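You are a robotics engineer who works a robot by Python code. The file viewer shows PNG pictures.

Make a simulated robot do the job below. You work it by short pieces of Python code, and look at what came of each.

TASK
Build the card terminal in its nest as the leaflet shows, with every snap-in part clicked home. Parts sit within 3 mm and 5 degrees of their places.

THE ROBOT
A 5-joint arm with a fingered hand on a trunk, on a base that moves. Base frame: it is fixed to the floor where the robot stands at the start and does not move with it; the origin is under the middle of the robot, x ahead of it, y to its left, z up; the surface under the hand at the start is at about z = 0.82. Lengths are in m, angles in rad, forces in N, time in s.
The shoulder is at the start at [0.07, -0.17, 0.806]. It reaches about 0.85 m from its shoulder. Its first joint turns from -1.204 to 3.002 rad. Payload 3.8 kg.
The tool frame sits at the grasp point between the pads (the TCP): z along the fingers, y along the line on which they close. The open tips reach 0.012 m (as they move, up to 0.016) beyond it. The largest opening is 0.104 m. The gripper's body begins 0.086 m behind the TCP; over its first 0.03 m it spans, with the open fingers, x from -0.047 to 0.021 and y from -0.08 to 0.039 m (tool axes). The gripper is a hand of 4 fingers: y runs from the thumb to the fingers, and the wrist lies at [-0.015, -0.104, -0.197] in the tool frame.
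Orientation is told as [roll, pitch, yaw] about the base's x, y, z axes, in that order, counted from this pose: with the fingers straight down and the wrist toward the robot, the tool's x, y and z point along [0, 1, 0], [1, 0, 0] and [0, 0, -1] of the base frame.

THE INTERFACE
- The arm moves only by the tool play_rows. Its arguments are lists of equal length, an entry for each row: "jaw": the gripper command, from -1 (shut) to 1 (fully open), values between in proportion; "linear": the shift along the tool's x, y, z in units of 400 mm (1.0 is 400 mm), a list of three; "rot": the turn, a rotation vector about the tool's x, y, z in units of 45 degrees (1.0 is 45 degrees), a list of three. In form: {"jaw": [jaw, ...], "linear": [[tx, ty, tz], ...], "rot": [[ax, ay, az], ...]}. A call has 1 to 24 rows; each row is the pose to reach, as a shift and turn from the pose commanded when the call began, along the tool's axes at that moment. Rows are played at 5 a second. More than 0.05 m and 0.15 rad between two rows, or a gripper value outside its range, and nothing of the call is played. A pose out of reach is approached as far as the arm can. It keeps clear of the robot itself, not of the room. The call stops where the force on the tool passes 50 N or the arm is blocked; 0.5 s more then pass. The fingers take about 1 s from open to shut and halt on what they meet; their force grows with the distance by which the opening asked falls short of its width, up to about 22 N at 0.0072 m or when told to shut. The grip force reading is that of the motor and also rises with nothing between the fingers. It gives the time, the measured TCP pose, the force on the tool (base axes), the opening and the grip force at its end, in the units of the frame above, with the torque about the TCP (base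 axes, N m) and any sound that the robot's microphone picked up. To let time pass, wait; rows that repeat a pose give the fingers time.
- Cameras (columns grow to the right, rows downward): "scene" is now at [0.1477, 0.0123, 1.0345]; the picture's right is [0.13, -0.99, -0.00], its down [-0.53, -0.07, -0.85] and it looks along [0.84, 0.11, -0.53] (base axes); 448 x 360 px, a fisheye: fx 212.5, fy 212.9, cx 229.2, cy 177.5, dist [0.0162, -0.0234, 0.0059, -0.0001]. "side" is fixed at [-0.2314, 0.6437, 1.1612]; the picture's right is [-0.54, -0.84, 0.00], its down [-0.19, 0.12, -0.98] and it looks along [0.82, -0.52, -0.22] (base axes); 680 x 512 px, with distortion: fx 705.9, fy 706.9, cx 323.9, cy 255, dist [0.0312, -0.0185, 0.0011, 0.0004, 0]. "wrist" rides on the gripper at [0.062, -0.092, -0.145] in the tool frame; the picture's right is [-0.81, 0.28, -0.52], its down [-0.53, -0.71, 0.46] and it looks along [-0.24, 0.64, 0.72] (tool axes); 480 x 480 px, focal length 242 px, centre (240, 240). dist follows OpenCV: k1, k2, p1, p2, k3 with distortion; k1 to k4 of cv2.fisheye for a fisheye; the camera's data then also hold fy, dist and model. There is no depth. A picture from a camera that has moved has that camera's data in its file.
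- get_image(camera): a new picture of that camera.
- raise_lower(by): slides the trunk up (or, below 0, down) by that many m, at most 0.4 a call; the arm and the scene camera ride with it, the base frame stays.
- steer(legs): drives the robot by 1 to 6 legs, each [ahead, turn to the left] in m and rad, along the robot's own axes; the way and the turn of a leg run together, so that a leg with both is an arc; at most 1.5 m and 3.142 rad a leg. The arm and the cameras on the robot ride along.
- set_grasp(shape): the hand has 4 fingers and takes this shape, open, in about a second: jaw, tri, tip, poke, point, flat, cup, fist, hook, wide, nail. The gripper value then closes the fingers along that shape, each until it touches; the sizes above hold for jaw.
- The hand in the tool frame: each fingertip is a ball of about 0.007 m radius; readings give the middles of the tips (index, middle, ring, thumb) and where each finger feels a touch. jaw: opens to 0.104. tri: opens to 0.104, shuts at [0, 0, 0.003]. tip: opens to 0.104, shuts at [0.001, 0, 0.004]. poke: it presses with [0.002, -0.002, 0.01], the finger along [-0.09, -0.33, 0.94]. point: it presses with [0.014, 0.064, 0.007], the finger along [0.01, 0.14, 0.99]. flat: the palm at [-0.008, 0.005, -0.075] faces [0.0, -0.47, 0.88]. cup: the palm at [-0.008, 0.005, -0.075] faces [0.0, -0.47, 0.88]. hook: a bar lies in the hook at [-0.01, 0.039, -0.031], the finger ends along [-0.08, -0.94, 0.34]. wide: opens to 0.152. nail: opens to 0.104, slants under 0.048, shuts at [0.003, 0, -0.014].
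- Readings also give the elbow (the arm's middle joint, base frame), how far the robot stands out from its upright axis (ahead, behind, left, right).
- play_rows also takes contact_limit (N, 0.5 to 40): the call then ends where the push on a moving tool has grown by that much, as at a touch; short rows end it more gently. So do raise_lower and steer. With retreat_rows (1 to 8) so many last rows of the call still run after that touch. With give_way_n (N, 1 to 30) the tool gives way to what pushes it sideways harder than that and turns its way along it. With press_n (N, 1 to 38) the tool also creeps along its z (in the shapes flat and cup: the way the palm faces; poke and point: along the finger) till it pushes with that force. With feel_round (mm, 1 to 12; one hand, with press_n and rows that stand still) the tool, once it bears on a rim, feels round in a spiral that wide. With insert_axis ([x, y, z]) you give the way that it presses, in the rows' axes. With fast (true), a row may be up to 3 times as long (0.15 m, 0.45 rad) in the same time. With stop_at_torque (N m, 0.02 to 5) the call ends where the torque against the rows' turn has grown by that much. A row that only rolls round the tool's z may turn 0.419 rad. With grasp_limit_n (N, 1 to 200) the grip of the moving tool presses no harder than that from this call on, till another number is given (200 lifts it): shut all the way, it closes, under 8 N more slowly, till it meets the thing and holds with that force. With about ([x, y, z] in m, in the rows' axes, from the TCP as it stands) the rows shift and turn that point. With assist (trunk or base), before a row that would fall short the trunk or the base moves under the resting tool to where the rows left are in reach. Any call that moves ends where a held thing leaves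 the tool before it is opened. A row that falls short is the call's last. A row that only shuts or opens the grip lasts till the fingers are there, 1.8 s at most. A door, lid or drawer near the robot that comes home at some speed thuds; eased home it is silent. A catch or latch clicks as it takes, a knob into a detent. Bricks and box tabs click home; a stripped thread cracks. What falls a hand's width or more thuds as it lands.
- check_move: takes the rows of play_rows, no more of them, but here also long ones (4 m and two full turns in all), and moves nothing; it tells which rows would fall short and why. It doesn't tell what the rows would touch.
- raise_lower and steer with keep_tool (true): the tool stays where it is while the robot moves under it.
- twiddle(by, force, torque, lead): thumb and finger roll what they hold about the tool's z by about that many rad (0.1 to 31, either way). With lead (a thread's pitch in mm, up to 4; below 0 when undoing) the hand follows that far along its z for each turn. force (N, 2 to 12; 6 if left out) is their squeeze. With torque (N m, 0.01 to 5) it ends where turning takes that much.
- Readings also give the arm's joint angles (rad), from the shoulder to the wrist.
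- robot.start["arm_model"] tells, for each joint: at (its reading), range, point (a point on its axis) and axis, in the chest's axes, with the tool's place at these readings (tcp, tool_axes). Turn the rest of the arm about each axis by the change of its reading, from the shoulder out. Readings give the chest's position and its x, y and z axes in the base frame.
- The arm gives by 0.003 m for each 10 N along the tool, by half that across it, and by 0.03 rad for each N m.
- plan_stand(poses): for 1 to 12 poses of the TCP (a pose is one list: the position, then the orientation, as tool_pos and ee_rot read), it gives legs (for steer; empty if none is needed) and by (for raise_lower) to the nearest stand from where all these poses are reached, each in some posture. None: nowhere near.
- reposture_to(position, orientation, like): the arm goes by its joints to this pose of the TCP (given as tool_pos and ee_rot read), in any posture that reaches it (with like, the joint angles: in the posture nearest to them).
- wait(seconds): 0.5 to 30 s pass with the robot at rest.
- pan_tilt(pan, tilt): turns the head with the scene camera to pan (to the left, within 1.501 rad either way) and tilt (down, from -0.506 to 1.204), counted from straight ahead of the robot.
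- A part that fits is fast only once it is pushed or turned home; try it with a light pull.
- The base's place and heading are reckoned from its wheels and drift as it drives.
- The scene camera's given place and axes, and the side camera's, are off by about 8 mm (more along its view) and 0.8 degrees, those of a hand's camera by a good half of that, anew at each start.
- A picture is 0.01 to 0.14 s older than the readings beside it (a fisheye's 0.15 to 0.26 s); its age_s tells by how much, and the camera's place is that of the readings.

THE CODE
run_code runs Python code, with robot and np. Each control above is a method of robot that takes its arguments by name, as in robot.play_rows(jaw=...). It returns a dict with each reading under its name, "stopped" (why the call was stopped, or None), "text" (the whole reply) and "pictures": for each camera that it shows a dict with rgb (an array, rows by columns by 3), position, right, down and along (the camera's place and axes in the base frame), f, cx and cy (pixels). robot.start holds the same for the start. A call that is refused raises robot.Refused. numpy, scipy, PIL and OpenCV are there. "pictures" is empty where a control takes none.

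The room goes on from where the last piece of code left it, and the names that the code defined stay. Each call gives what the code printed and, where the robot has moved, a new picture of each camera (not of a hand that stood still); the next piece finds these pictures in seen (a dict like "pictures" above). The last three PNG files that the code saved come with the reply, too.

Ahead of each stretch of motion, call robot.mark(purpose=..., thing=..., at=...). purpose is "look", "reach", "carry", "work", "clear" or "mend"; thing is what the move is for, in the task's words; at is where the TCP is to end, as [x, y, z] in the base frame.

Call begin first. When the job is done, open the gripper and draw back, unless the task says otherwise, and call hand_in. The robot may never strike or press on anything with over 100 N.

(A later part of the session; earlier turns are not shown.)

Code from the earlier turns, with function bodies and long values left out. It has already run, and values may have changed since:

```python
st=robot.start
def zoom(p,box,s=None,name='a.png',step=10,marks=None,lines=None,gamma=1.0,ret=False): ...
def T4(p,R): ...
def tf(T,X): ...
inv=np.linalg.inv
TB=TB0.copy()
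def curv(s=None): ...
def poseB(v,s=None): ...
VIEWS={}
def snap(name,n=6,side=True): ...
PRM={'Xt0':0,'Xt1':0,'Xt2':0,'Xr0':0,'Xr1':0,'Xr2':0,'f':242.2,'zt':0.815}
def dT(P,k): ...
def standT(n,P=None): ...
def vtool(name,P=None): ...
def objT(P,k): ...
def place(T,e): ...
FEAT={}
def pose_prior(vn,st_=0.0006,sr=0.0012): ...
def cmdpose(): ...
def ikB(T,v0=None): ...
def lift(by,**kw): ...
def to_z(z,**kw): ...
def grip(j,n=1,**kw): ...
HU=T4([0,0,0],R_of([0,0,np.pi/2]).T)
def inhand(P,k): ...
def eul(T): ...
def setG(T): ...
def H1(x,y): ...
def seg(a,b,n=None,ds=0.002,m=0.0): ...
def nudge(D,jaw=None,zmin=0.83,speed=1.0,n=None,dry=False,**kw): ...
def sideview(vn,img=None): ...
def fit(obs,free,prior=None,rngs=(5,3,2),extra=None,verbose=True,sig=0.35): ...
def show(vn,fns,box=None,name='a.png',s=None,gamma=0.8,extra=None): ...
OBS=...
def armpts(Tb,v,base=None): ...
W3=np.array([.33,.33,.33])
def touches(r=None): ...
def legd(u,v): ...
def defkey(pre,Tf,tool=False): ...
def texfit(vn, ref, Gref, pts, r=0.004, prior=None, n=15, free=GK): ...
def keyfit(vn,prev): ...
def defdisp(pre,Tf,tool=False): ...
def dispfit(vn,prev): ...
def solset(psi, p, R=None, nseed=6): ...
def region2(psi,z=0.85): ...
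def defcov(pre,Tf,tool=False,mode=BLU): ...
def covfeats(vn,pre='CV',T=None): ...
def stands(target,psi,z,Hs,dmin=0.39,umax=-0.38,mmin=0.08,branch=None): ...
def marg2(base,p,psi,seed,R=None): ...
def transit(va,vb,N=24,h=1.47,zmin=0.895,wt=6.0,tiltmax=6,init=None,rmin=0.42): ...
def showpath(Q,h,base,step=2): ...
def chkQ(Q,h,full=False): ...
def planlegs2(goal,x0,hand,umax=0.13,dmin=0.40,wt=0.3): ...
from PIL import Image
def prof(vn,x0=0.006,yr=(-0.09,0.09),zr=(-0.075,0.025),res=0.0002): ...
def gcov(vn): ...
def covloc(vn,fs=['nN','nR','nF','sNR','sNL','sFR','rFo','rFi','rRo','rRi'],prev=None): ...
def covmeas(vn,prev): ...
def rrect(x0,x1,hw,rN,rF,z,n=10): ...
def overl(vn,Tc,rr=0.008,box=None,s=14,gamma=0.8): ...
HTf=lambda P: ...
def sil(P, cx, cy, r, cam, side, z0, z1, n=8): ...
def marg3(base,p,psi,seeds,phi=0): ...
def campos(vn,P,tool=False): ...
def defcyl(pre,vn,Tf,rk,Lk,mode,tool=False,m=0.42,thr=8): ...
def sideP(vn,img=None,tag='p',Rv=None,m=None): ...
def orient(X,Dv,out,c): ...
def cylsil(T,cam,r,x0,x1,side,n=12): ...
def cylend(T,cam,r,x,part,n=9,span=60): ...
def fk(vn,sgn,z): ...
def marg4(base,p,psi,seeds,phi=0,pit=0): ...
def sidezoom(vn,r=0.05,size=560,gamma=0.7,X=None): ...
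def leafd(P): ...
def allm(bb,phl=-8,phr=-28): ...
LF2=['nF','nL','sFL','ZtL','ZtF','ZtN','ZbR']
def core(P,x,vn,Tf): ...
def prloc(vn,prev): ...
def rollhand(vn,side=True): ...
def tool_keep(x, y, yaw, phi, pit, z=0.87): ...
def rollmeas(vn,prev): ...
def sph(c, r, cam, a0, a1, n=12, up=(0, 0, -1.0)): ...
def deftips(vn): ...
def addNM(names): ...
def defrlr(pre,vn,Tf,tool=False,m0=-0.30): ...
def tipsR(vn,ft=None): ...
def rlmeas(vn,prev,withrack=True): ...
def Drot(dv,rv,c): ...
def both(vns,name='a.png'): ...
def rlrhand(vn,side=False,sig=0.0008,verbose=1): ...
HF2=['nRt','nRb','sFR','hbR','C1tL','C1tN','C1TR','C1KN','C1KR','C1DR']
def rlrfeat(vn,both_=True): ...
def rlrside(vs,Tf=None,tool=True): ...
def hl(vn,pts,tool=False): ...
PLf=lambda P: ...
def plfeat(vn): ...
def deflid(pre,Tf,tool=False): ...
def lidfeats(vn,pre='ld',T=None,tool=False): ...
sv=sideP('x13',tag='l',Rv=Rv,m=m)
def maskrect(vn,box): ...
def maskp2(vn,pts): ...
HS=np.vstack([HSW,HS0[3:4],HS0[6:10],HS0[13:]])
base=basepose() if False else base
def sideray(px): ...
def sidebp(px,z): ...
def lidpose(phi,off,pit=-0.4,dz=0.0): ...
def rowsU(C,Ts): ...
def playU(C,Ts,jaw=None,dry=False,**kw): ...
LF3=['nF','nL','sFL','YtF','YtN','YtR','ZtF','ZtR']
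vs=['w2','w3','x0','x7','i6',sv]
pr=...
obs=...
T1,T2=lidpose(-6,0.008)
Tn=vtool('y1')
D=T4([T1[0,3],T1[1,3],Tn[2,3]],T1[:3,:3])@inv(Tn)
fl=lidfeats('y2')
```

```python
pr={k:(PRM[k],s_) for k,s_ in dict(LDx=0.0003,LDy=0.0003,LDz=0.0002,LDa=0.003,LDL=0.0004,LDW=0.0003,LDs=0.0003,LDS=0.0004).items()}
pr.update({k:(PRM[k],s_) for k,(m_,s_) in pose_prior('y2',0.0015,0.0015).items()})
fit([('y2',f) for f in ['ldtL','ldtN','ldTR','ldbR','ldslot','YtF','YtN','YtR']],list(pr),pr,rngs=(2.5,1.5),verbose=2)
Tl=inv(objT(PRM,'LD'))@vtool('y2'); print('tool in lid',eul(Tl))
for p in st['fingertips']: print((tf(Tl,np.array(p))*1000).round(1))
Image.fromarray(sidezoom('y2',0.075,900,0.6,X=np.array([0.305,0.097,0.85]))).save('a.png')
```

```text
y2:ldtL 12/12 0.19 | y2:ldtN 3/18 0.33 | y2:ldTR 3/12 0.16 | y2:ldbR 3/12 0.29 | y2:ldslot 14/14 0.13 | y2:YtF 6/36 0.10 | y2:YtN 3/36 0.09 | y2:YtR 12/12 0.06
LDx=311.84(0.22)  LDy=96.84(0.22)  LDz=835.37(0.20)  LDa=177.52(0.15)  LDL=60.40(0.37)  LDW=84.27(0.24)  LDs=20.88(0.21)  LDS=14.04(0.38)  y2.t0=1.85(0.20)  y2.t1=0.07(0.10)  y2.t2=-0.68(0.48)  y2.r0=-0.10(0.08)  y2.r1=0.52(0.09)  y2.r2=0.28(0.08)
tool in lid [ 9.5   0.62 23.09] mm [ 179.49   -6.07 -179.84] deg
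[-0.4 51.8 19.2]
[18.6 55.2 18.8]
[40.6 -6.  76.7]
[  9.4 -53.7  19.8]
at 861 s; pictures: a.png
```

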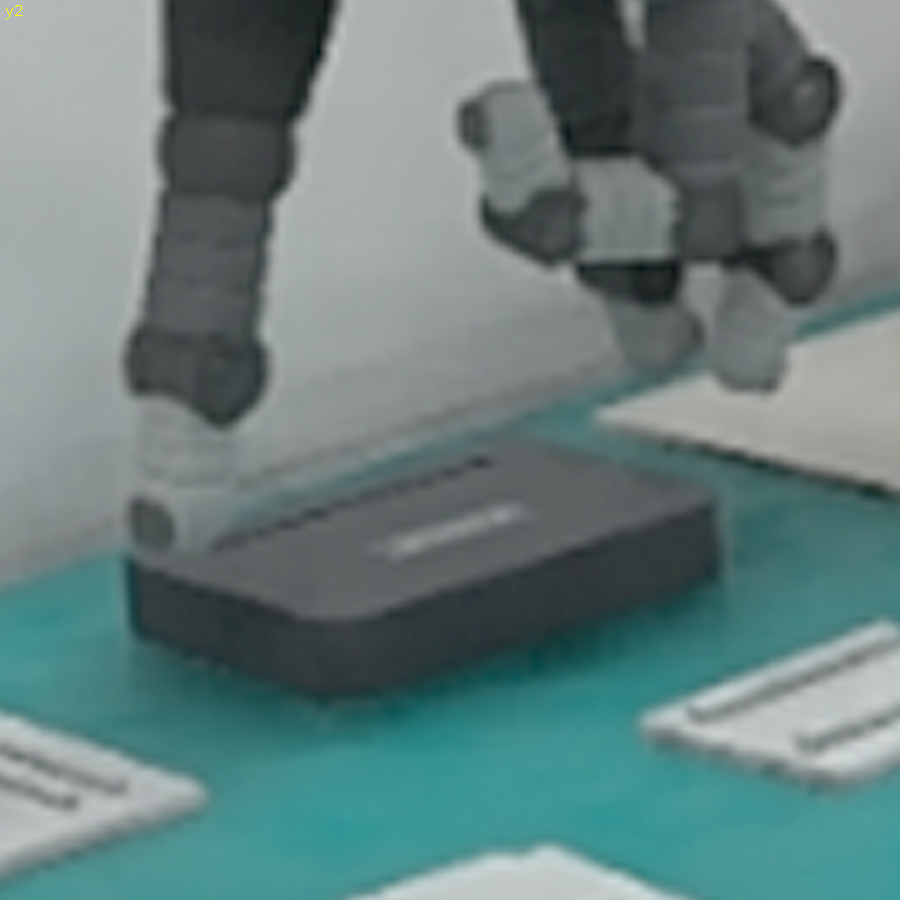

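```python
r=lift(-0.0236,contact_limit=2.0); print(r['stopped'])
snap('y3')
maskp2('y3',[(192,372),(197,392),(215,395),(245,384),(290,359),(335,322),(345,350),(410,420),(480,420),(480,200),(280,200),(262,245),(245,315),(225,335),(208,342),(203,357)])
maskp2('y3',[(231,240),(240,252),(262,258),(290,240),(290,200),(255,215)])
for k in pose_prior('y3'): PRM[k]=PRM[k.replace('y3','y2')]
pr={k:(PRM[k],s_) for k,(m_,s_) in pose_prior('y3',0.0015,0.0015).items()}
fit([('y3',f) for f in ['ldtL','ldtN','ldTR','ldbR','ldslot','YtF','YtN','YtR']],list(pr),pr,rngs=(2.5,1.5),verbose=2)
Tl=inv(objT(PRM,'LD'))@vtool('y3'); print('tool in lid',eul(Tl))
for p in st['fingertips']: print((tf(Tl,np.array(p))*1000).round(1))
Image.fromarray(sidezoom('y3',0.07,900,0.6,X=np.array([0.305,0.097,0.84]))).save('a.png')
show('y3',['ldtL','ldtN','ldTR','ldbR','ldslot','YtF','YtN','YtR'],box=(130,200,330,440),s=4.5,name='b.png',gamma=0.55);
```

```text
t 862.8 stop None | tcp [301.2  96.5 837.6] rpy [  6.65  -0.23 -92.66] | F [0.8, 0.6, 0.7] M [0.0, 0.01, 0.02] | w 0.0963 gf 0.0 | base [-458.   121.9] 60.77 chest 1.3085
None
y3:ldtL 4/12 0.16 | y3:ldtN 3/18 0.42 | y3:ldTR 3/12 0.13 | y3:ldbR 1/12 0.33 | y3:ldslot 14/14 0.07 | y3:YtF 5/36 0.08 | y3:YtN 2/36 0.04 | y3:YtR 12/12 0.04
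y3.t0=0.92(0.11)  y3.t1=0.06(0.08)  y3.t2=-2.47(0.35)  y3.r0=-0.10(0.08)  y3.r1=0.52(0.08)  y3.r2=0.29(0.06)
tool in lid [ 9.72  0.75 -0.2 ] mm [ 179.5    -6.06 -179.84] deg
[-0.2 52.  -4.1]
[18.9 55.3 -4.5]
[40.8 -5.9 53.5]
[  9.6 -53.6  -3.5]
at 863 s; pictures: scene, wrist, side, a.png, b.png
```

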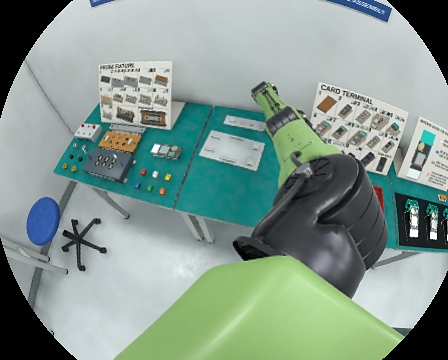

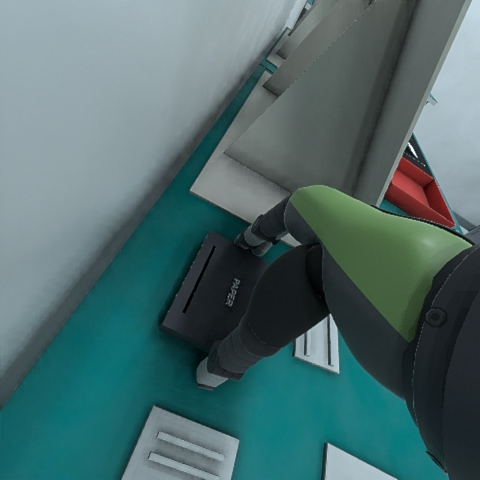

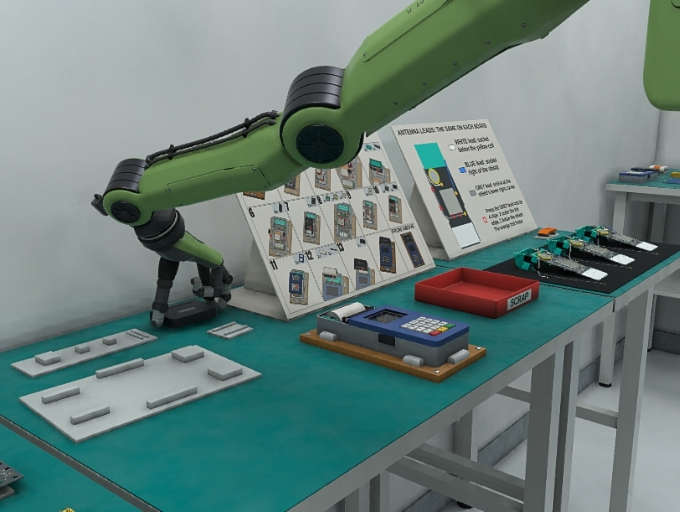

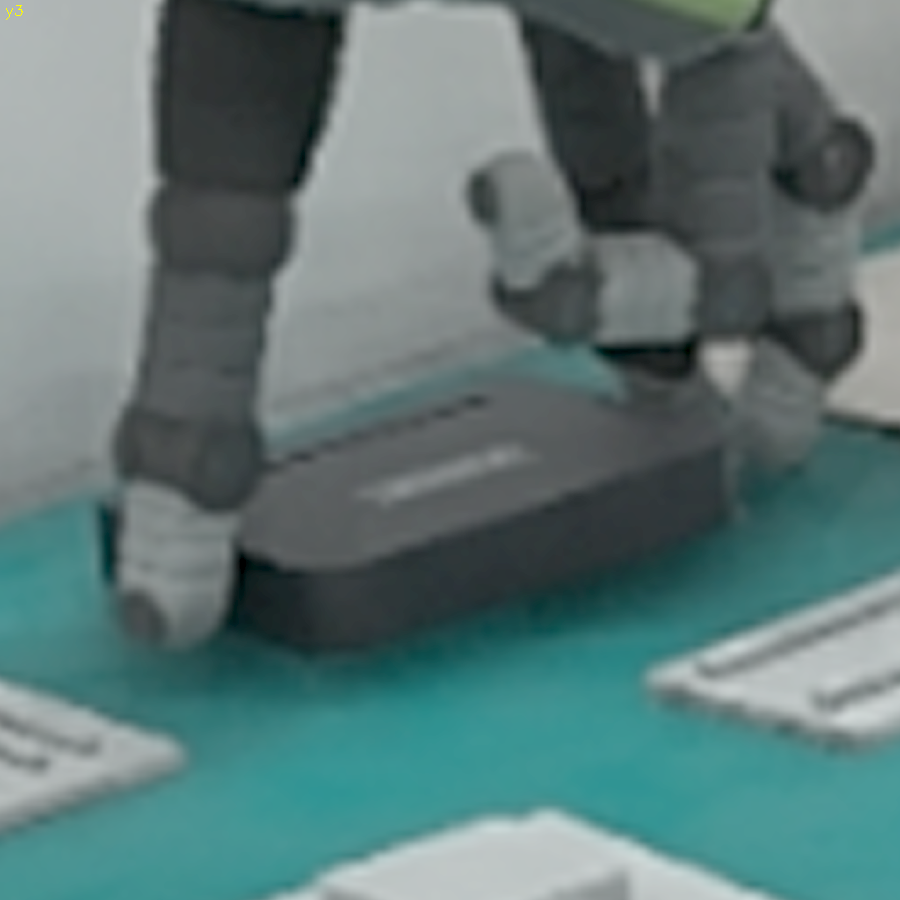

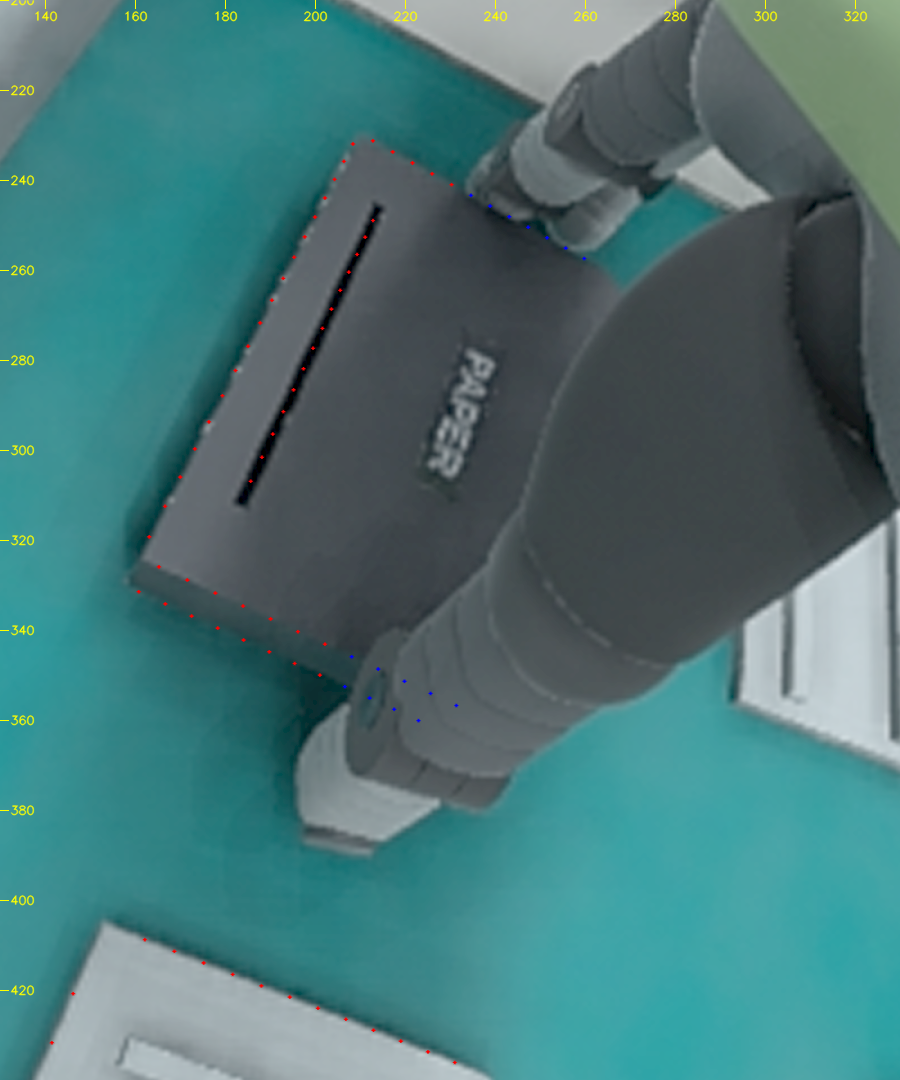

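```python
r=grip(-1,3,grasp_limit_n=5); print(touches())
snap('y4')
zoom(VIEWS['y4'],(130,200,330,440),4.5,'b.png',20,gamma=0.55)
Image.fromarray(sidezoom('y4',0.07,900,0.6,X=np.array([0.305,0.097,0.84]))).save('a.png')
```

```text
t 864.1 stop None | tcp [300.8  96.7 837.4] rpy [  6.53  -0.23 -92.66] | F [1.3, 0.3, 0.1] M [-0.03, 0.01, 0.02] | w 0.085 gf 5.2 | base [-458.  122.] 60.77 chest 1.3085
   >> mean force: [0.05, -0.08, 0.34]
   >> touch: [-, [-0.0093, 0.0437, 0.0037], -, [-0.0004, -0.0405, 0.0036]]
   >> joints allow a turn about the tool's z of: [0.0, 0.0]
   tips [[0.0084, 0.0525, 0.0046], [-0.009, 0.0483, 0.0045], [-0.025, -0.0079, -0.0589], [-0.0004, -0.0474, 0.003]]
[None, [-0.0093, 0.0437, 0.0037], None, [-0.0004, -0.0405, 0.0036]]
at 864 s; pictures: scene, wrist, side, b.png, a.png
```

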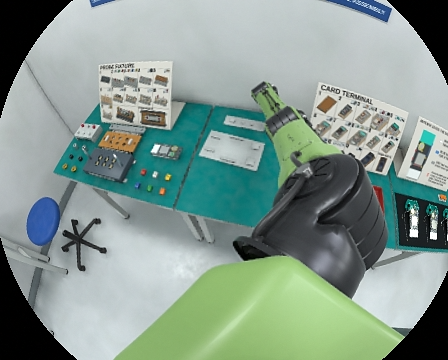

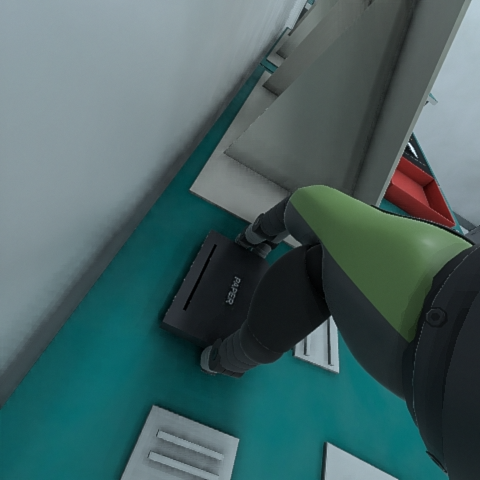

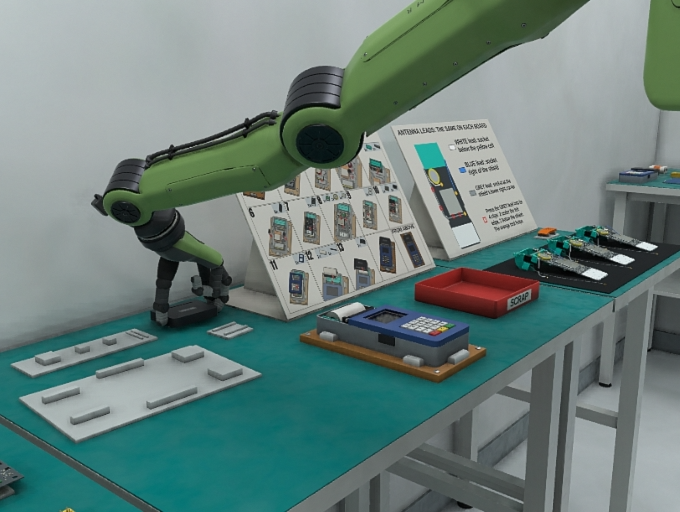

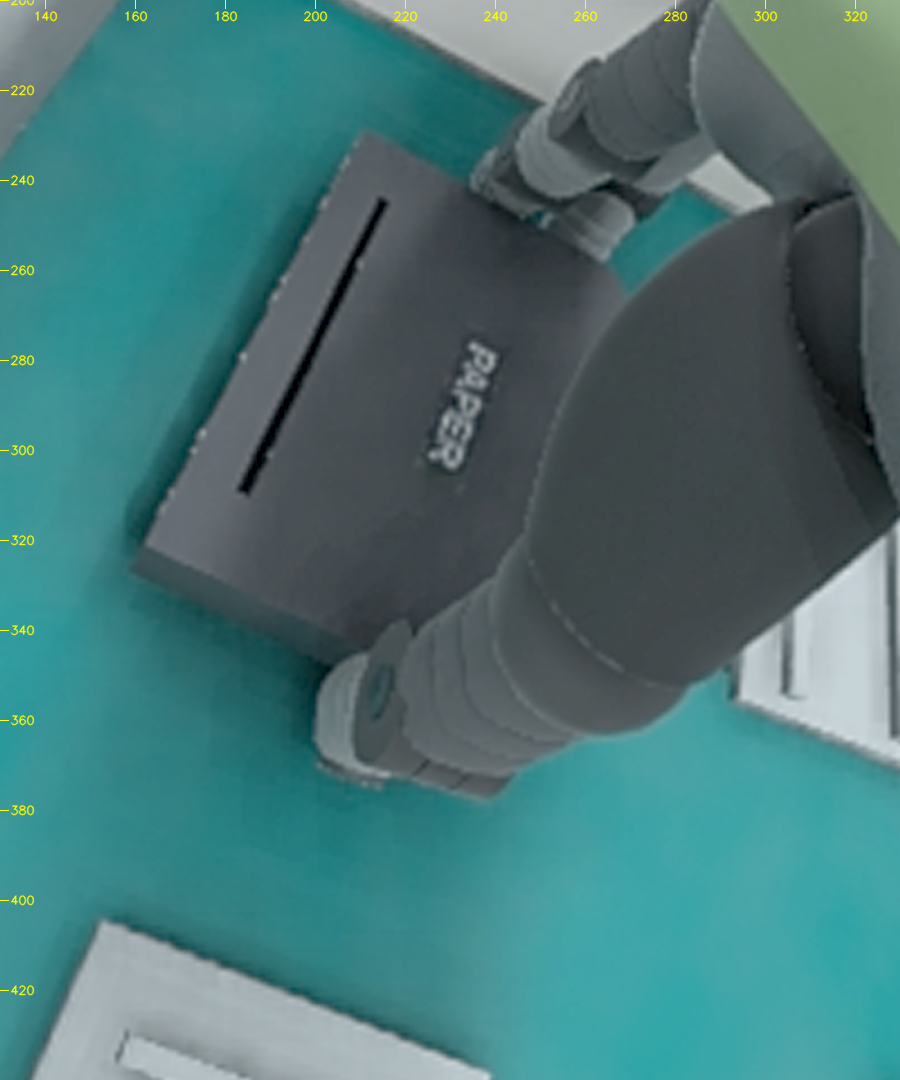

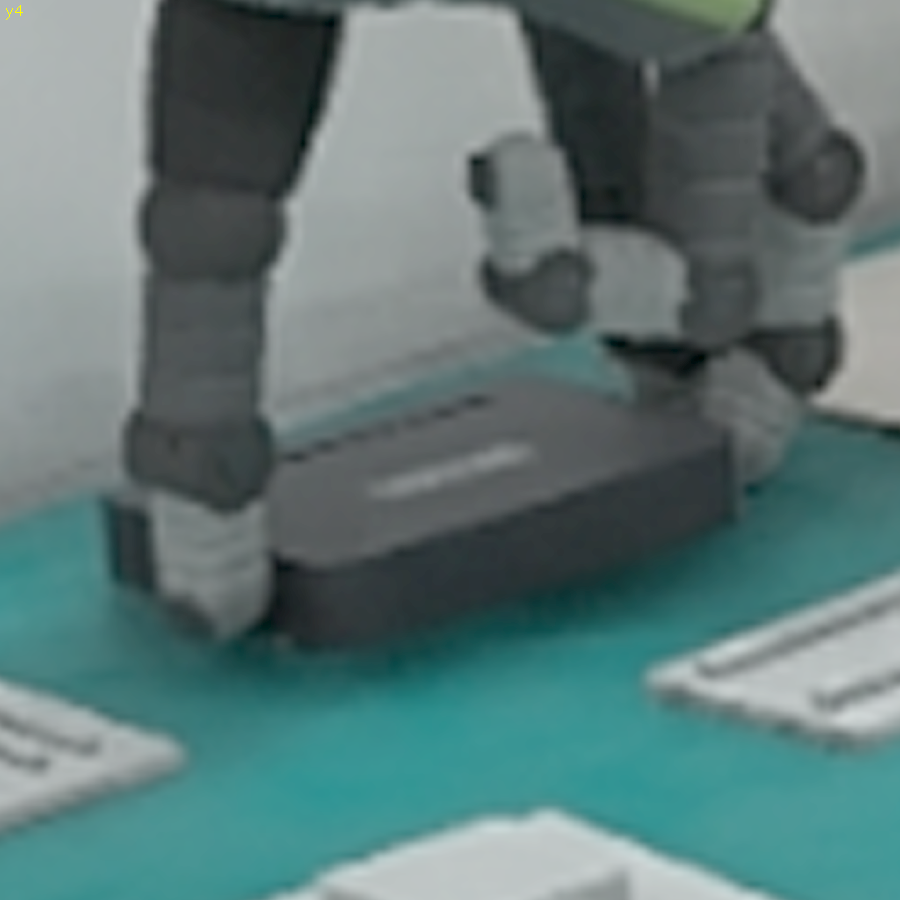

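```python
r=grip(-1,3,grasp_limit_n=8); print(touches())
snap('y5')
zoom(VIEWS['y5'],(130,200,330,440),4.5,'b.png',20,gamma=0.55)
Image.fromarray(sidezoom('y5',0.07,900,0.6,X=np.array([0.305,0.097,0.84]))).save('a.png')
```

```text
t 865.0 stop None | tcp [300.9  96.6 837.4] rpy [  6.53  -0.23 -92.66] | F [0.0, 0.2, -0.2] M [0.01, -0.02, -0.02] | w 0.0836 gf 7.8 | base [-458.  122.] 60.76 chest 1.3085
   >> mean force: [-0.1, -0.07, 0.14]
   >> touch: [[0.0084, 0.043, 0.0004], [-0.0094, 0.0415, 0.0038], -, [-0.0001, -0.0424, 0.0028]]
   >> joints allow a turn about the tool's z of: [0.0, 0.0]
   tips [[0.0075, 0.0498, 0.0063], [-0.009, 0.0473, 0.0045], [-0.0252, -0.0048, -0.065], [-0.0004, -0.0474, 0.003]]
[[0.0084, 0.043, 0.0004], [-0.0094, 0.0415, 0.0038], None, [-0.0001, -0.0424, 0.0028]]
at 865 s; pictures: scene, wrist, side, b.png, a.png
```

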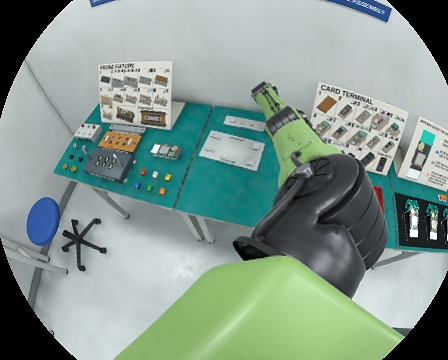

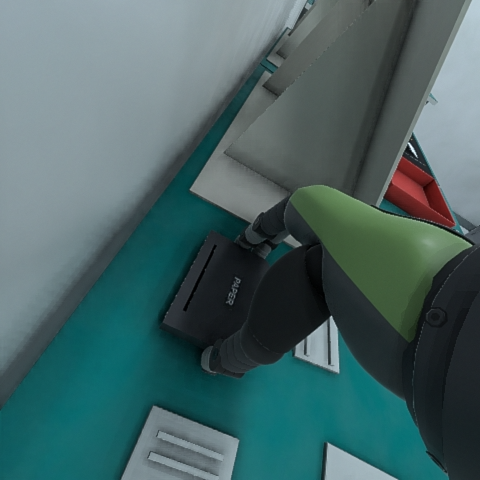

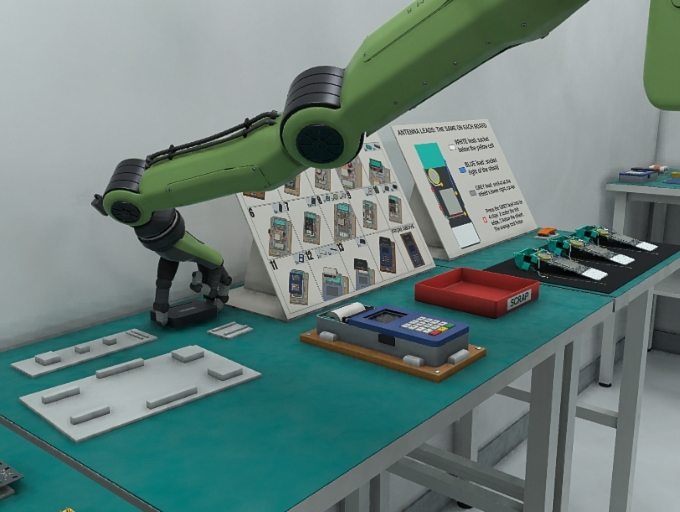

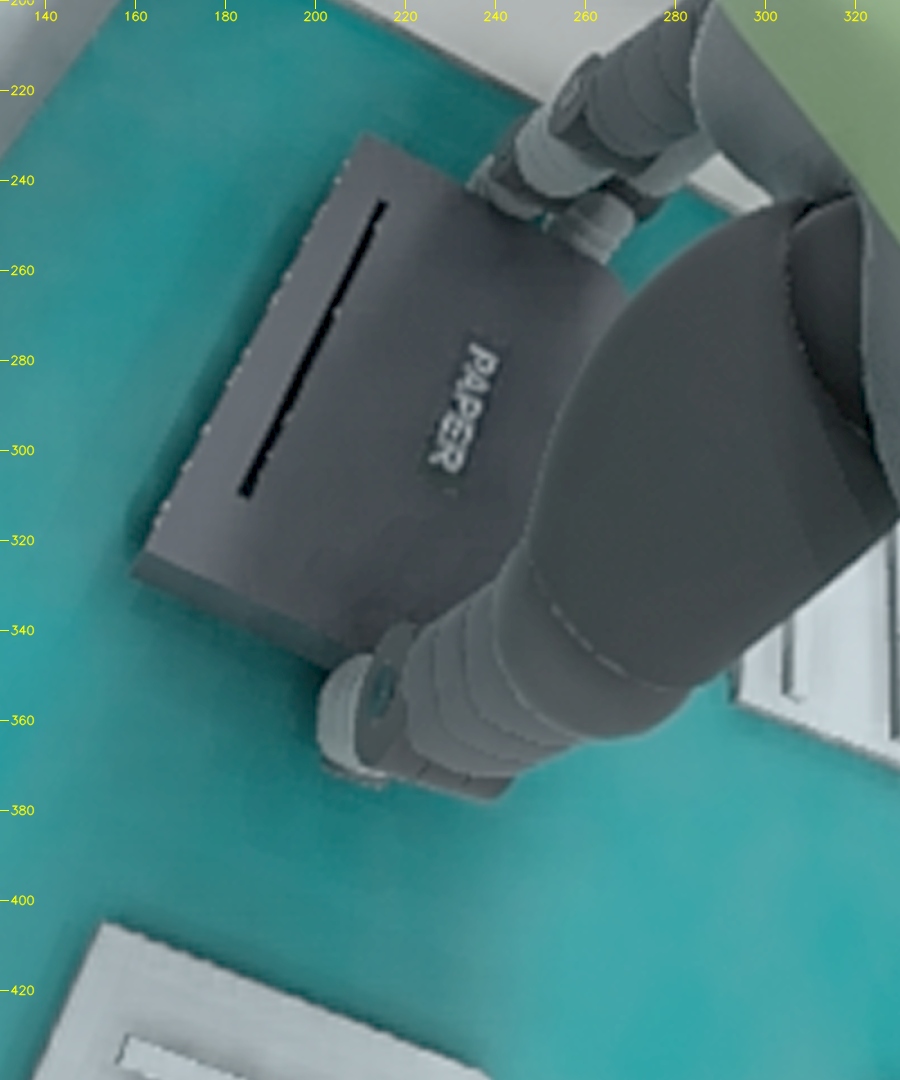

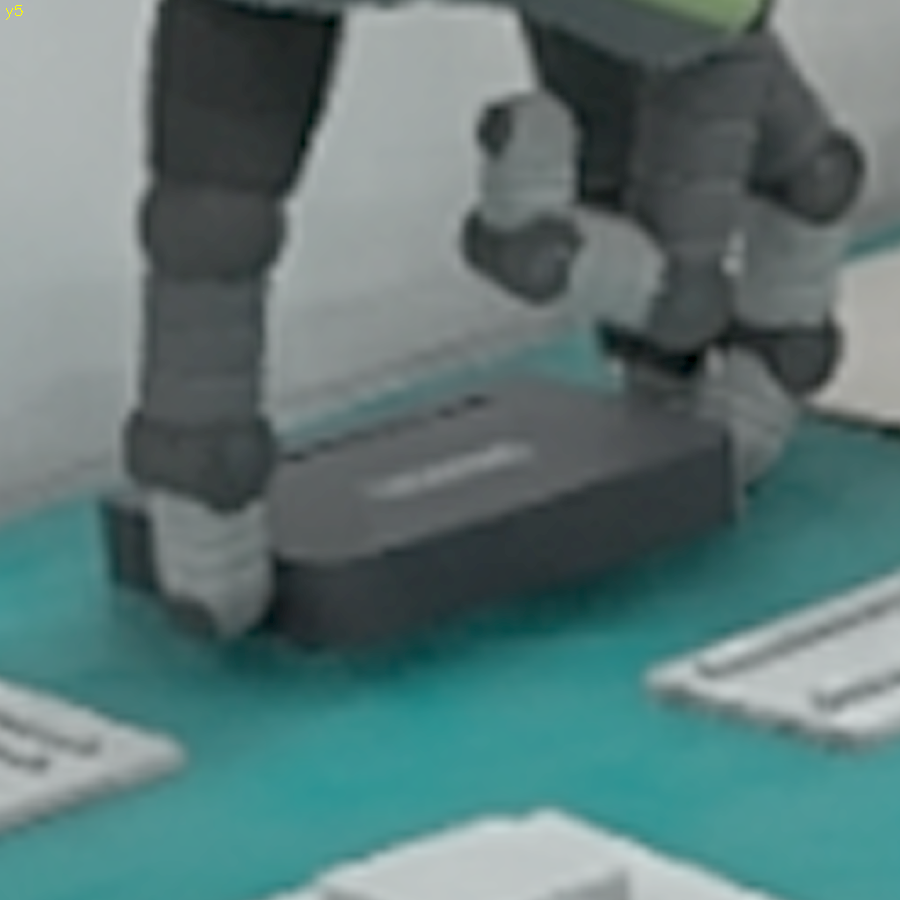

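```python
setG(inv(HU)@inv(vtool('y3'))@objT(PRM,'LD')); print(eul(objT(PRM,'G')))
deflid('gl',lambda P: inhand(P,'G'),tool=True)
FEAT['glslot0']=((lambda P: place(inhand(P,'G'),seg((-P['LDs']-0.0004,-P['LDw']/2,0),(-P['LDs']+0.0004,-P['LDw']/2,0),2))),-np.array(W3),8,'tool')
FEAT['glslot1']=((lambda P: place(inhand(P,'G'),seg((-P['LDs']+0.0004,P['LDw']/2,0),(-P['LDs']-0.0004,P['LDw']/2,0),2))),-np.array(W3),8,'tool')
MT=[(197,360),(200,378),(215,380),(245,384),(290,359),(335,322),(345,350),(410,420),(480,420),(480,200),(280,200),(262,245),(245,315),(225,332),(210,338),(203,346)]
MF=[(231,240),(240,252),(262,262),(290,240),(290,200),(255,215)]
def lidmask(vn): maskp2(vn,MT); maskp2(vn,MF)
kg=['Gx','Gy','Gz','Ga','Gp','Gr']
def lidhand(vn,feats=('gltL','gltN','glTR','glbR','glslot'),sig=0.0008,extra=(),verbose=1):
    lidmask(vn); fit([(vn,f) for f in feats]+list(extra),kg,{k:(PRM[k],sig if k[1] in 'xyz' else sig*20) for k in kg},rngs=(2.5,1.5,1.2),verbose=verbose)
for v in ['y5']:
    for k in pose_prior(v): PRM[k]=PRM[k.replace(v,'y3')]
lidhand('y5')
xy=H1(0.0683,0); robot.mark(purpose="carry",thing="black paper lid",at=[float(v) for v in (inv(TB)@T2)[:3,3]])
r=lift(0.012); print(touches())
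snap('y6')
for k in pose_prior('y6'): PRM[k]=PRM[k.replace('y6','y3')]
lidhand('y6')
show('y6',['gltL','gltN','glTR','glbR','glslot'],box=(130,200,330,440),s=4.5,name='b.png',gamma=0.55)
Image.fromarray(sidezoom('y6',0.07,900,0.6,X=np.array([0.305,0.097,0.84]))).save('a.png')
```

```text
[-9.69 -0.73 -0.82] mm [-0.49 -6.06 -0.11] deg
y5:gltL 4/12 0.18 | y5:gltN 4/18 0.20 | y5:glTR 3/12 0.14 | y5:glbR 1/12 0.11 | y5:glslot 14/14 0.09
Gx=-9.70(0.17)  Gy=0.16(0.35)  Gz=-0.47(0.64)  Ga=-0.61(0.29)  Gp=-5.98(0.88)  Gr=-0.47(0.52)
t 865.9 stop None | tcp [300.3  97.2 846.8] rpy [  6.53  -0.29 -92.66] | F [0.1, -0.8, -0.3] M [-0.01, 0.02, -0.02] | w 0.0836 gf 8.1 | base [-458.1  122. ] 60.77 chest 1.3197
   >> touch: [[0.0075, 0.0428, 0.0009], [-0.0091, 0.043, 0.0049], -, [-0.0007, -0.042, 0.0028]]
[[0.0075, 0.0428, 0.0009], [-0.0091, 0.043, 0.0049], None, [-0.0007, -0.042, 0.0028]]
y6:gltL 4/12 0.14 | y6:gltN 5/18 0.21 | y6:glTR 3/12 0.07 | y6:glbR 0/12 0.00 | y6:glslot 14/14 0.18
Gx=-9.77(0.17)  Gy=0.03(0.37)  Gz=-0.59(0.66)  Ga=-0.74(0.30)  Gp=-6.09(0.88)  Gr=-0.50(0.53)
at 866 s; pictures: scene, wrist, side, b.png, a.png
```

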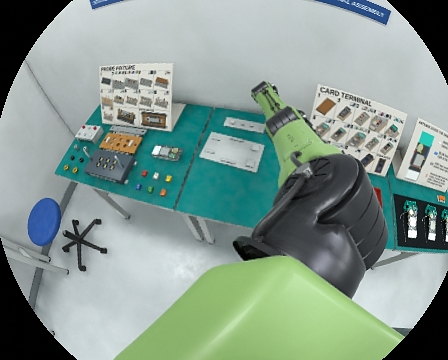

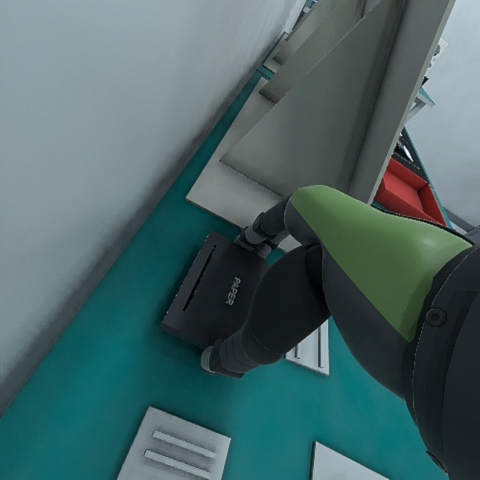

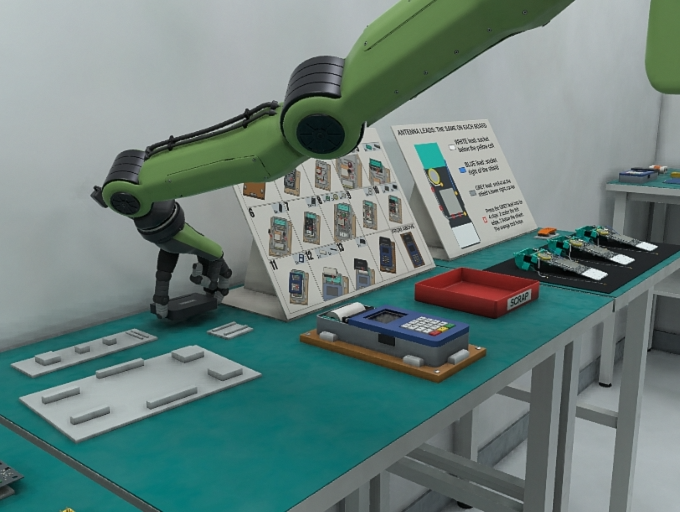

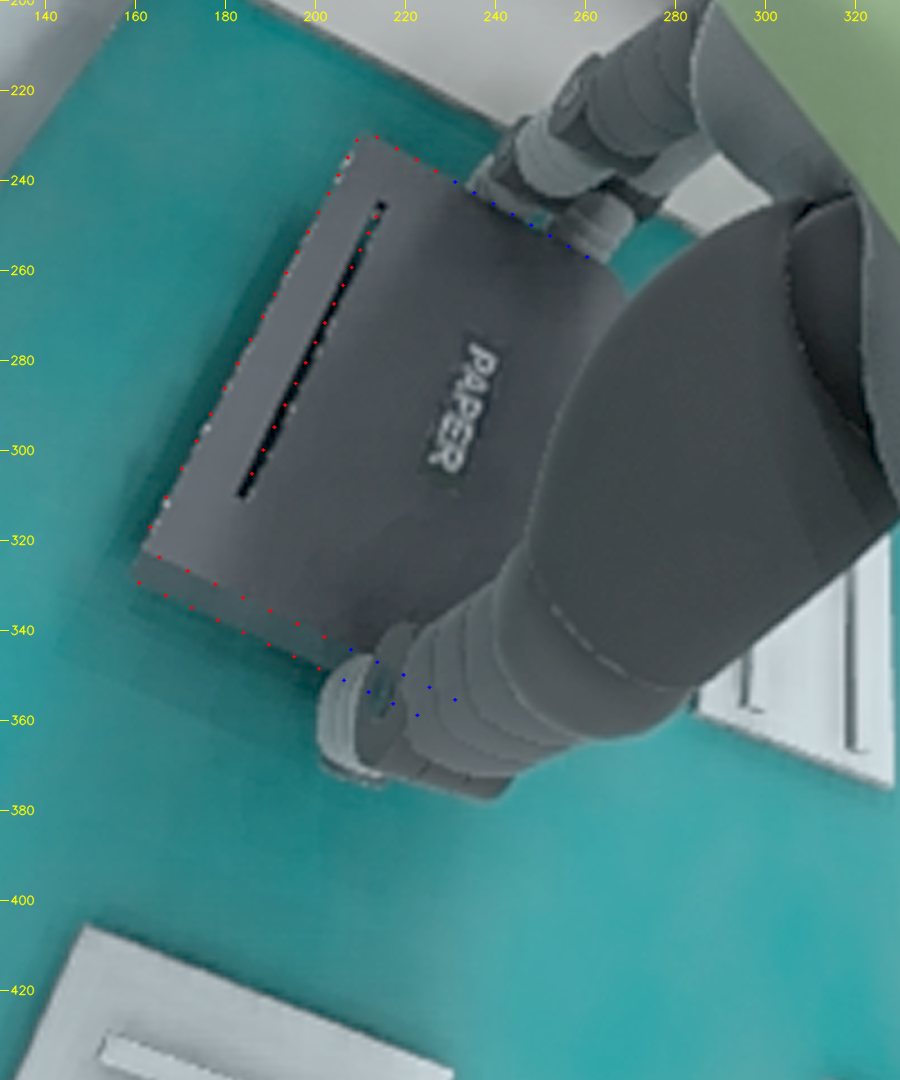

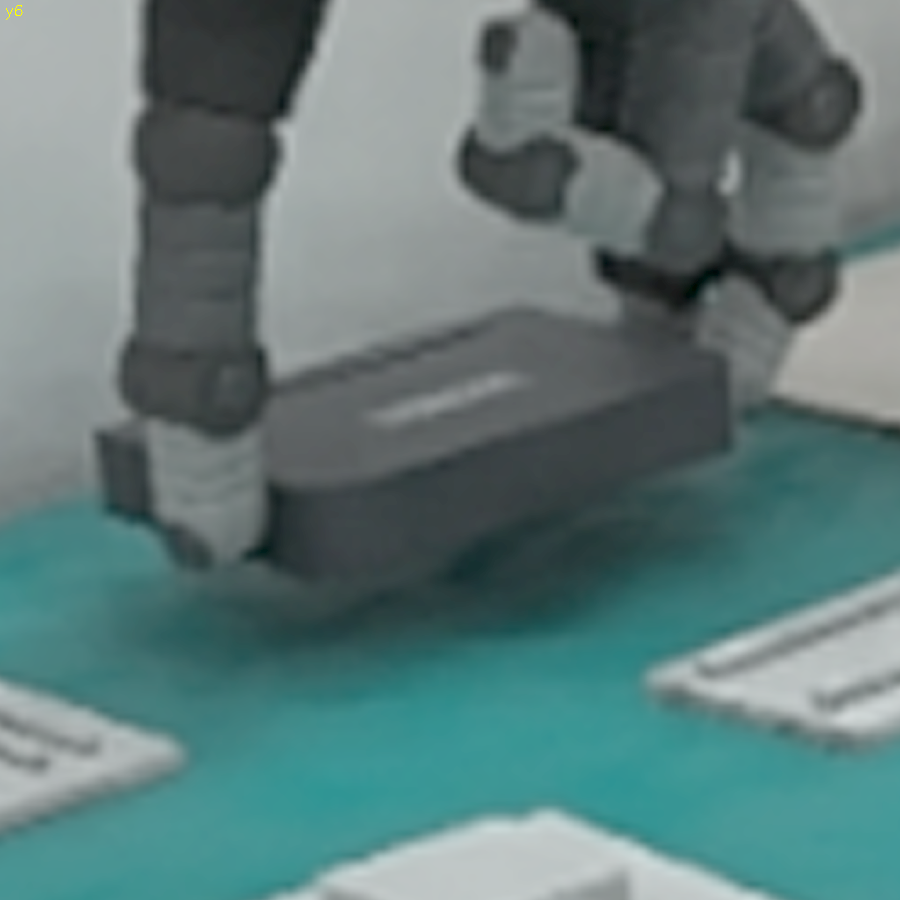

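```python
HSb=HS.copy()
cor=np.array([[x,y,-0.012] for x in (-0.027,0,0.027) for y in (-0.039,0,0.039)]); HS=np.vstack([HSb,np.c_[tf(inhand(PRM,'G'),cor),np.full(9,0.005)]])
OBS['housing']=(0,0,0.098,0.042,0,0.045); OBS.pop('lid',None)
Tseat=HTf(PRM)@T4([0.0683,0,0.040],np.eye(3)); T2=Tseat@inv(inhand(PRM,'G')); print(eul(T2))
# what the readings must show there: undo the vision correction found at the nest
Dy=dT(PRM,'y0.'); T2r=T4(T2[:3,3]-Dy[:3,3],Dy[:3,:3].T@T2[:3,:3]); print(eul(T2r), eul(standT(22,PRM)),eul(TB))
v2=ikB(inv(TB)@T2r,np.array([-1.13,1.27,1.27,0.68,0.88,1.39])); print(v2.round(3))
C=cmdpose(); vc=ikB(C); print(vc.round(3)); h=1.44
Q,c=transit(vc,v2,N=24,h=h,zmin=0.897,tiltmax=7); showpath(Q,h,base,1); print(c)
```

```text
[ 78.06  -0.5  869.02] mm [ 179.42   -6.08 -179.64] deg
[ 78.85   1.73 869.41] mm [179.66  -6.06 179.63] deg [-476.67   84.14   -0.38] mm [  0.     0.   -18.75] deg [-476.67   84.14   -0.38] mm [  0.     0.   -18.75] deg
[-1.127  1.296  1.249  0.713  0.915  1.378]
[ 0.61   0.777  0.475 -1.516  2.119  1.319]
[ 0.61  0.78  0.47 -1.52  2.12] tcp [301.  97. 969.] psi -93 tilt 6.7 elbow [ 0.23 -0.41  1.26] (0.0053, 'wall', 21)
[ 0.52  0.76  0.57 -1.49  2.04] tcp [295. 103. 952.] psi -84 tilt 5.5 elbow [ 0.22 -0.4   1.24] (0.0214, 'wall', 21)
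[ 0.44  0.74  0.67 -1.46  1.97] tcp [289. 109. 937.] psi -76 tilt 4.6 elbow [ 0.2  -0.4   1.23] (0.034, 'leaflet', 5)
[ 0.35  0.73  0.77 -1.43  1.9 ] tcp [282. 114. 925.] psi -68 tilt 4.2 elbow [ 0.18 -0.4   1.21] (0.0429, 'leaflet', 5)
[ 0.26  0.72  0.87 -1.38  1.83] tcp [274. 119. 914.] psi -60 tilt 4.2 elbow [ 0.16 -0.39  1.2 ] (0.0516, 'leaflet', 5)
[ 0.17  0.72  0.97 -1.34  1.77] tcp [267. 123. 906.] psi -52 tilt 4.4 elbow [ 0.14 -0.39  1.19] (0.0597, 'leaflet', 5)
[ 0.09  0.72  1.07 -1.28  1.72] tcp [259. 127. 901.] psi -44 tilt 4.9 elbow [ 0.12 -0.39  1.19] (0.0509, 'rack', 6)
[-0.    0.74  1.16 -1.22  1.67] tcp [250. 129. 898.] psi -36 tilt 5.5 elbow [ 0.1  -0.4   1.19] (0.045, 'rack', 25)
[-0.09  0.75  1.25 -1.15  1.63] tcp [241. 132. 897.] psi -28 tilt 6.1 elbow [ 0.08 -0.4   1.19] (0.041, 'rack', 22)
[-0.19  0.78  1.33 -1.07  1.59] tcp [231. 133. 897.] psi -20 tilt 6.7 elbow [ 0.05 -0.41  1.2 ] (0.0388, 'rack', 22)
[-0.28  0.81  1.4  -0.98  1.55] tcp [219. 133. 897.] psi -11 tilt 7.0 elbow [ 0.03 -0.41  1.21] (0.0383, 'rack', 22)
[-0.36  0.84  1.46 -0.88  1.52] tcp [206. 131. 897.] psi -3 tilt 7.1 elbow [ 0.02 -0.42  1.22] (0.0378, 'rack', 22)
[-0.45  0.88  1.49 -0.77  1.49] tcp [196. 127. 897.] psi 5 tilt 7.0 elbow [ 0.   -0.43  1.23] (0.0389, 'rack', 22)
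[-0.52  0.92  1.51 -0.66  1.45] tcp [186. 122. 897.] psi 13 tilt 6.7 elbow [-0.01 -0.44  1.25] (0.0431, 'rack', 23)
[-0.6   0.96  1.51 -0.54  1.42] tcp [177. 115. 897.] psi 20 tilt 6.2 elbow [-0.01 -0.45  1.26] (0.0452, 'rack', 24)
[-0.66  1.    1.51 -0.41  1.38] tcp [168. 107. 897.] psi 28 tilt 5.4 elbow [-0.02 -0.46  1.28] (0.0427, 'housing', 6)
[-0.73  1.04  1.5  -0.29  1.34] tcp [158.  99. 897.] psi 36 tilt 4.4 elbow [-0.02 -0.46  1.29] (0.0302, 'housing', 6)
[-0.79  1.08  1.48 -0.16  1.29] tcp [148.  88. 897.] psi 43 tilt 3.4 elbow [-0.02 -0.47  1.31] (0.0211, 'housing', 6)
[-0.84  1.11  1.45 -0.04  1.24] tcp [139.  77. 898.] psi 50 tilt 2.3 elbow [-0.02 -0.47  1.32] (0.0188, 'housing', 25)
[-0.89  1.15  1.42  0.09  1.19] tcp [130.  66. 900.] psi 57 tilt 1.3 elbow [-0.02 -0.48  1.33] (0.0164, 'housing', 22)
[-0.94  1.18  1.39  0.21  1.13] tcp [121.  54. 904.] psi 64 tilt 0.3 elbow [-0.02 -0.48  1.34] (0.018, 'housing', 22)
[-0.99  1.21  1.35  0.34  1.08] tcp [111.  41. 909.] psi 71 tilt 0.9 elbow [-0.01 -0.49  1.35] (0.0238, 'housing', 22)
[-1.03  1.24  1.32  0.46  1.02] tcp [101.  28. 915.] psi 77 tilt 2.3 elbow [-0.01 -0.49  1.36] (0.0302, 'housing', 23)
[-1.08  1.27  1.28  0.59  0.97] tcp [ 90.  15. 922.] psi 84 tilt 4.0 elbow [-0.   -0.49  1.37] (0.0389, 'housing', 23)
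[-1.13  1.3   1.25  0.71  0.91] tcp [ 79.   2. 932.] psi 90 tilt 6.1 elbow [-0.   -0.5   1.37] (0.0494, 'housing', 24)
0.3612355694666575
at 866 s; pictures: scene, wrist, side
```

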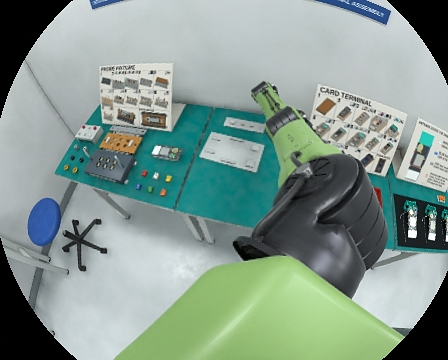

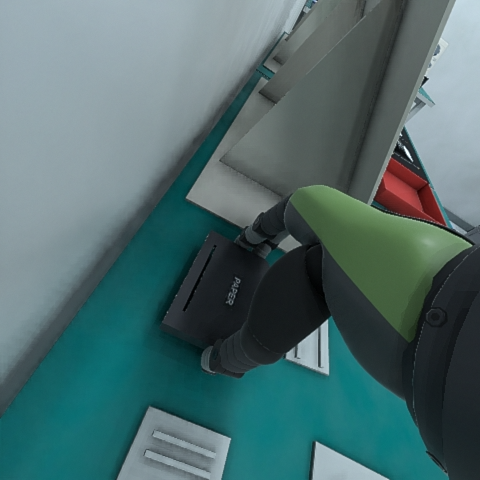

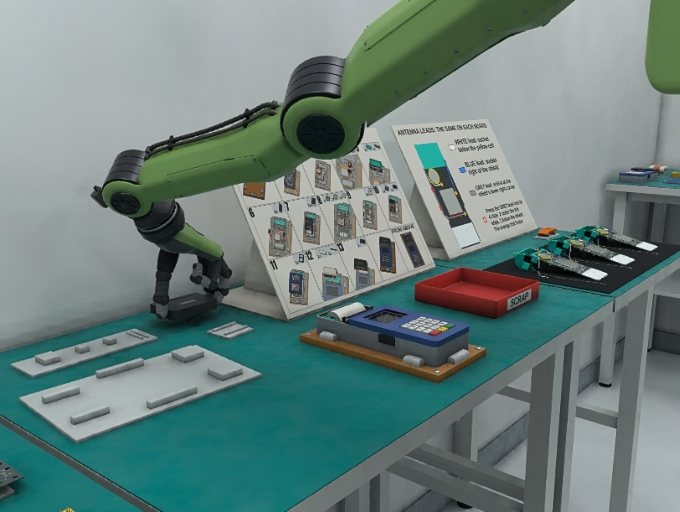

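```python
r=lift(h-curv()[5]); tt=touches(); print(tt)
assert sum(t is not None for t in tt)>=2 and st['gripper_width']>0.08
C=cmdpose(); vc=ikB(C); hh=vc[5]; Q,c=transit(vc,v2,N=24,h=hh,zmin=0.897,tiltmax=7,init=Q)
Ts=[poseB(np.r_[q,hh]) for q in Q[1:]]
r=playU(C,Ts); print(touches(),st['joint angles'])
snap('y7'); sideview('y7')
for k in pose_prior('y7'): PRM[k]=PRM[k.replace('y7','y0')]
lidhand('y7')
show('y7',['gltL','gltN','glTR','glbR','glslot']+HF2,box=(0,150,330,440),s=4.5,name='b.png',gamma=0.55)
Image.fromarray(sidezoom('y7',0.085,1100,0.6,X=np.array([0.06,0.0,0.89]))).save('a.png')
```

```text
t 867.9 stop None | tcp [300.5  95.3 967.5] rpy [  6.42  -0.29 -92.78] | F [-0.1, -1.1, 0.2] M [-0.01, -0.03, 0.02] | w 0.0836 gf 7.5 | base [-458.1  122.1] 60.76 chest 1.4376
   >> touch: [[0.0082, 0.0428, 0.0007], [-0.0088, 0.0413, 0.0043], -, [-0.0003, -0.0412, 0.0025]]
[[0.0082, 0.0428, 0.0007], [-0.0088, 0.0413, 0.0043], None, [-0.0003, -0.0412, 0.0025]]
max drot 0.146 every row is in reach
t 873.0 stop None | tcp [ 77.3   3.5 931.4] rpy [ 6.07 -0.74 89.37] | F [-0.4, -0.6, -0.9] M [0.01, 0.01, 0.02] | w 0.0846 gf 7.8 | base [-458.2  122. ] 60.75 chest 1.4402
   >> touch: [[0.0078, 0.043, 0.0009], [-0.0093, 0.0429, 0.0044], -, [-0.0005, -0.0413, 0.0028]]
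   >> joints allow a turn about the tool's z of: [0.0, 0.0]
[[0.0078, 0.043, 0.0009], [-0.0093, 0.0429, 0.0044], None, [-0.0005, -0.0413, 0.0028]] [-1.122, 1.29, 0.0, 1.25, 0.0, 0.712, 0.915]
y7:gltL 4/12 0.18 | y7:gltN 9/18 0.16 | y7:glTR 7/12 0.15 | y7:glbR 6/12 0.43 | y7:glslot 7/14 0.50
Gx=-9.54(0.17)  Gy=0.73(0.27)  Gz=-0.99(0.62)  Ga=-0.79(0.33)  Gp=-6.74(0.83)  Gr=-0.68(0.47)
at 873 s; pictures: scene, wrist, side, b.png, a.png
```

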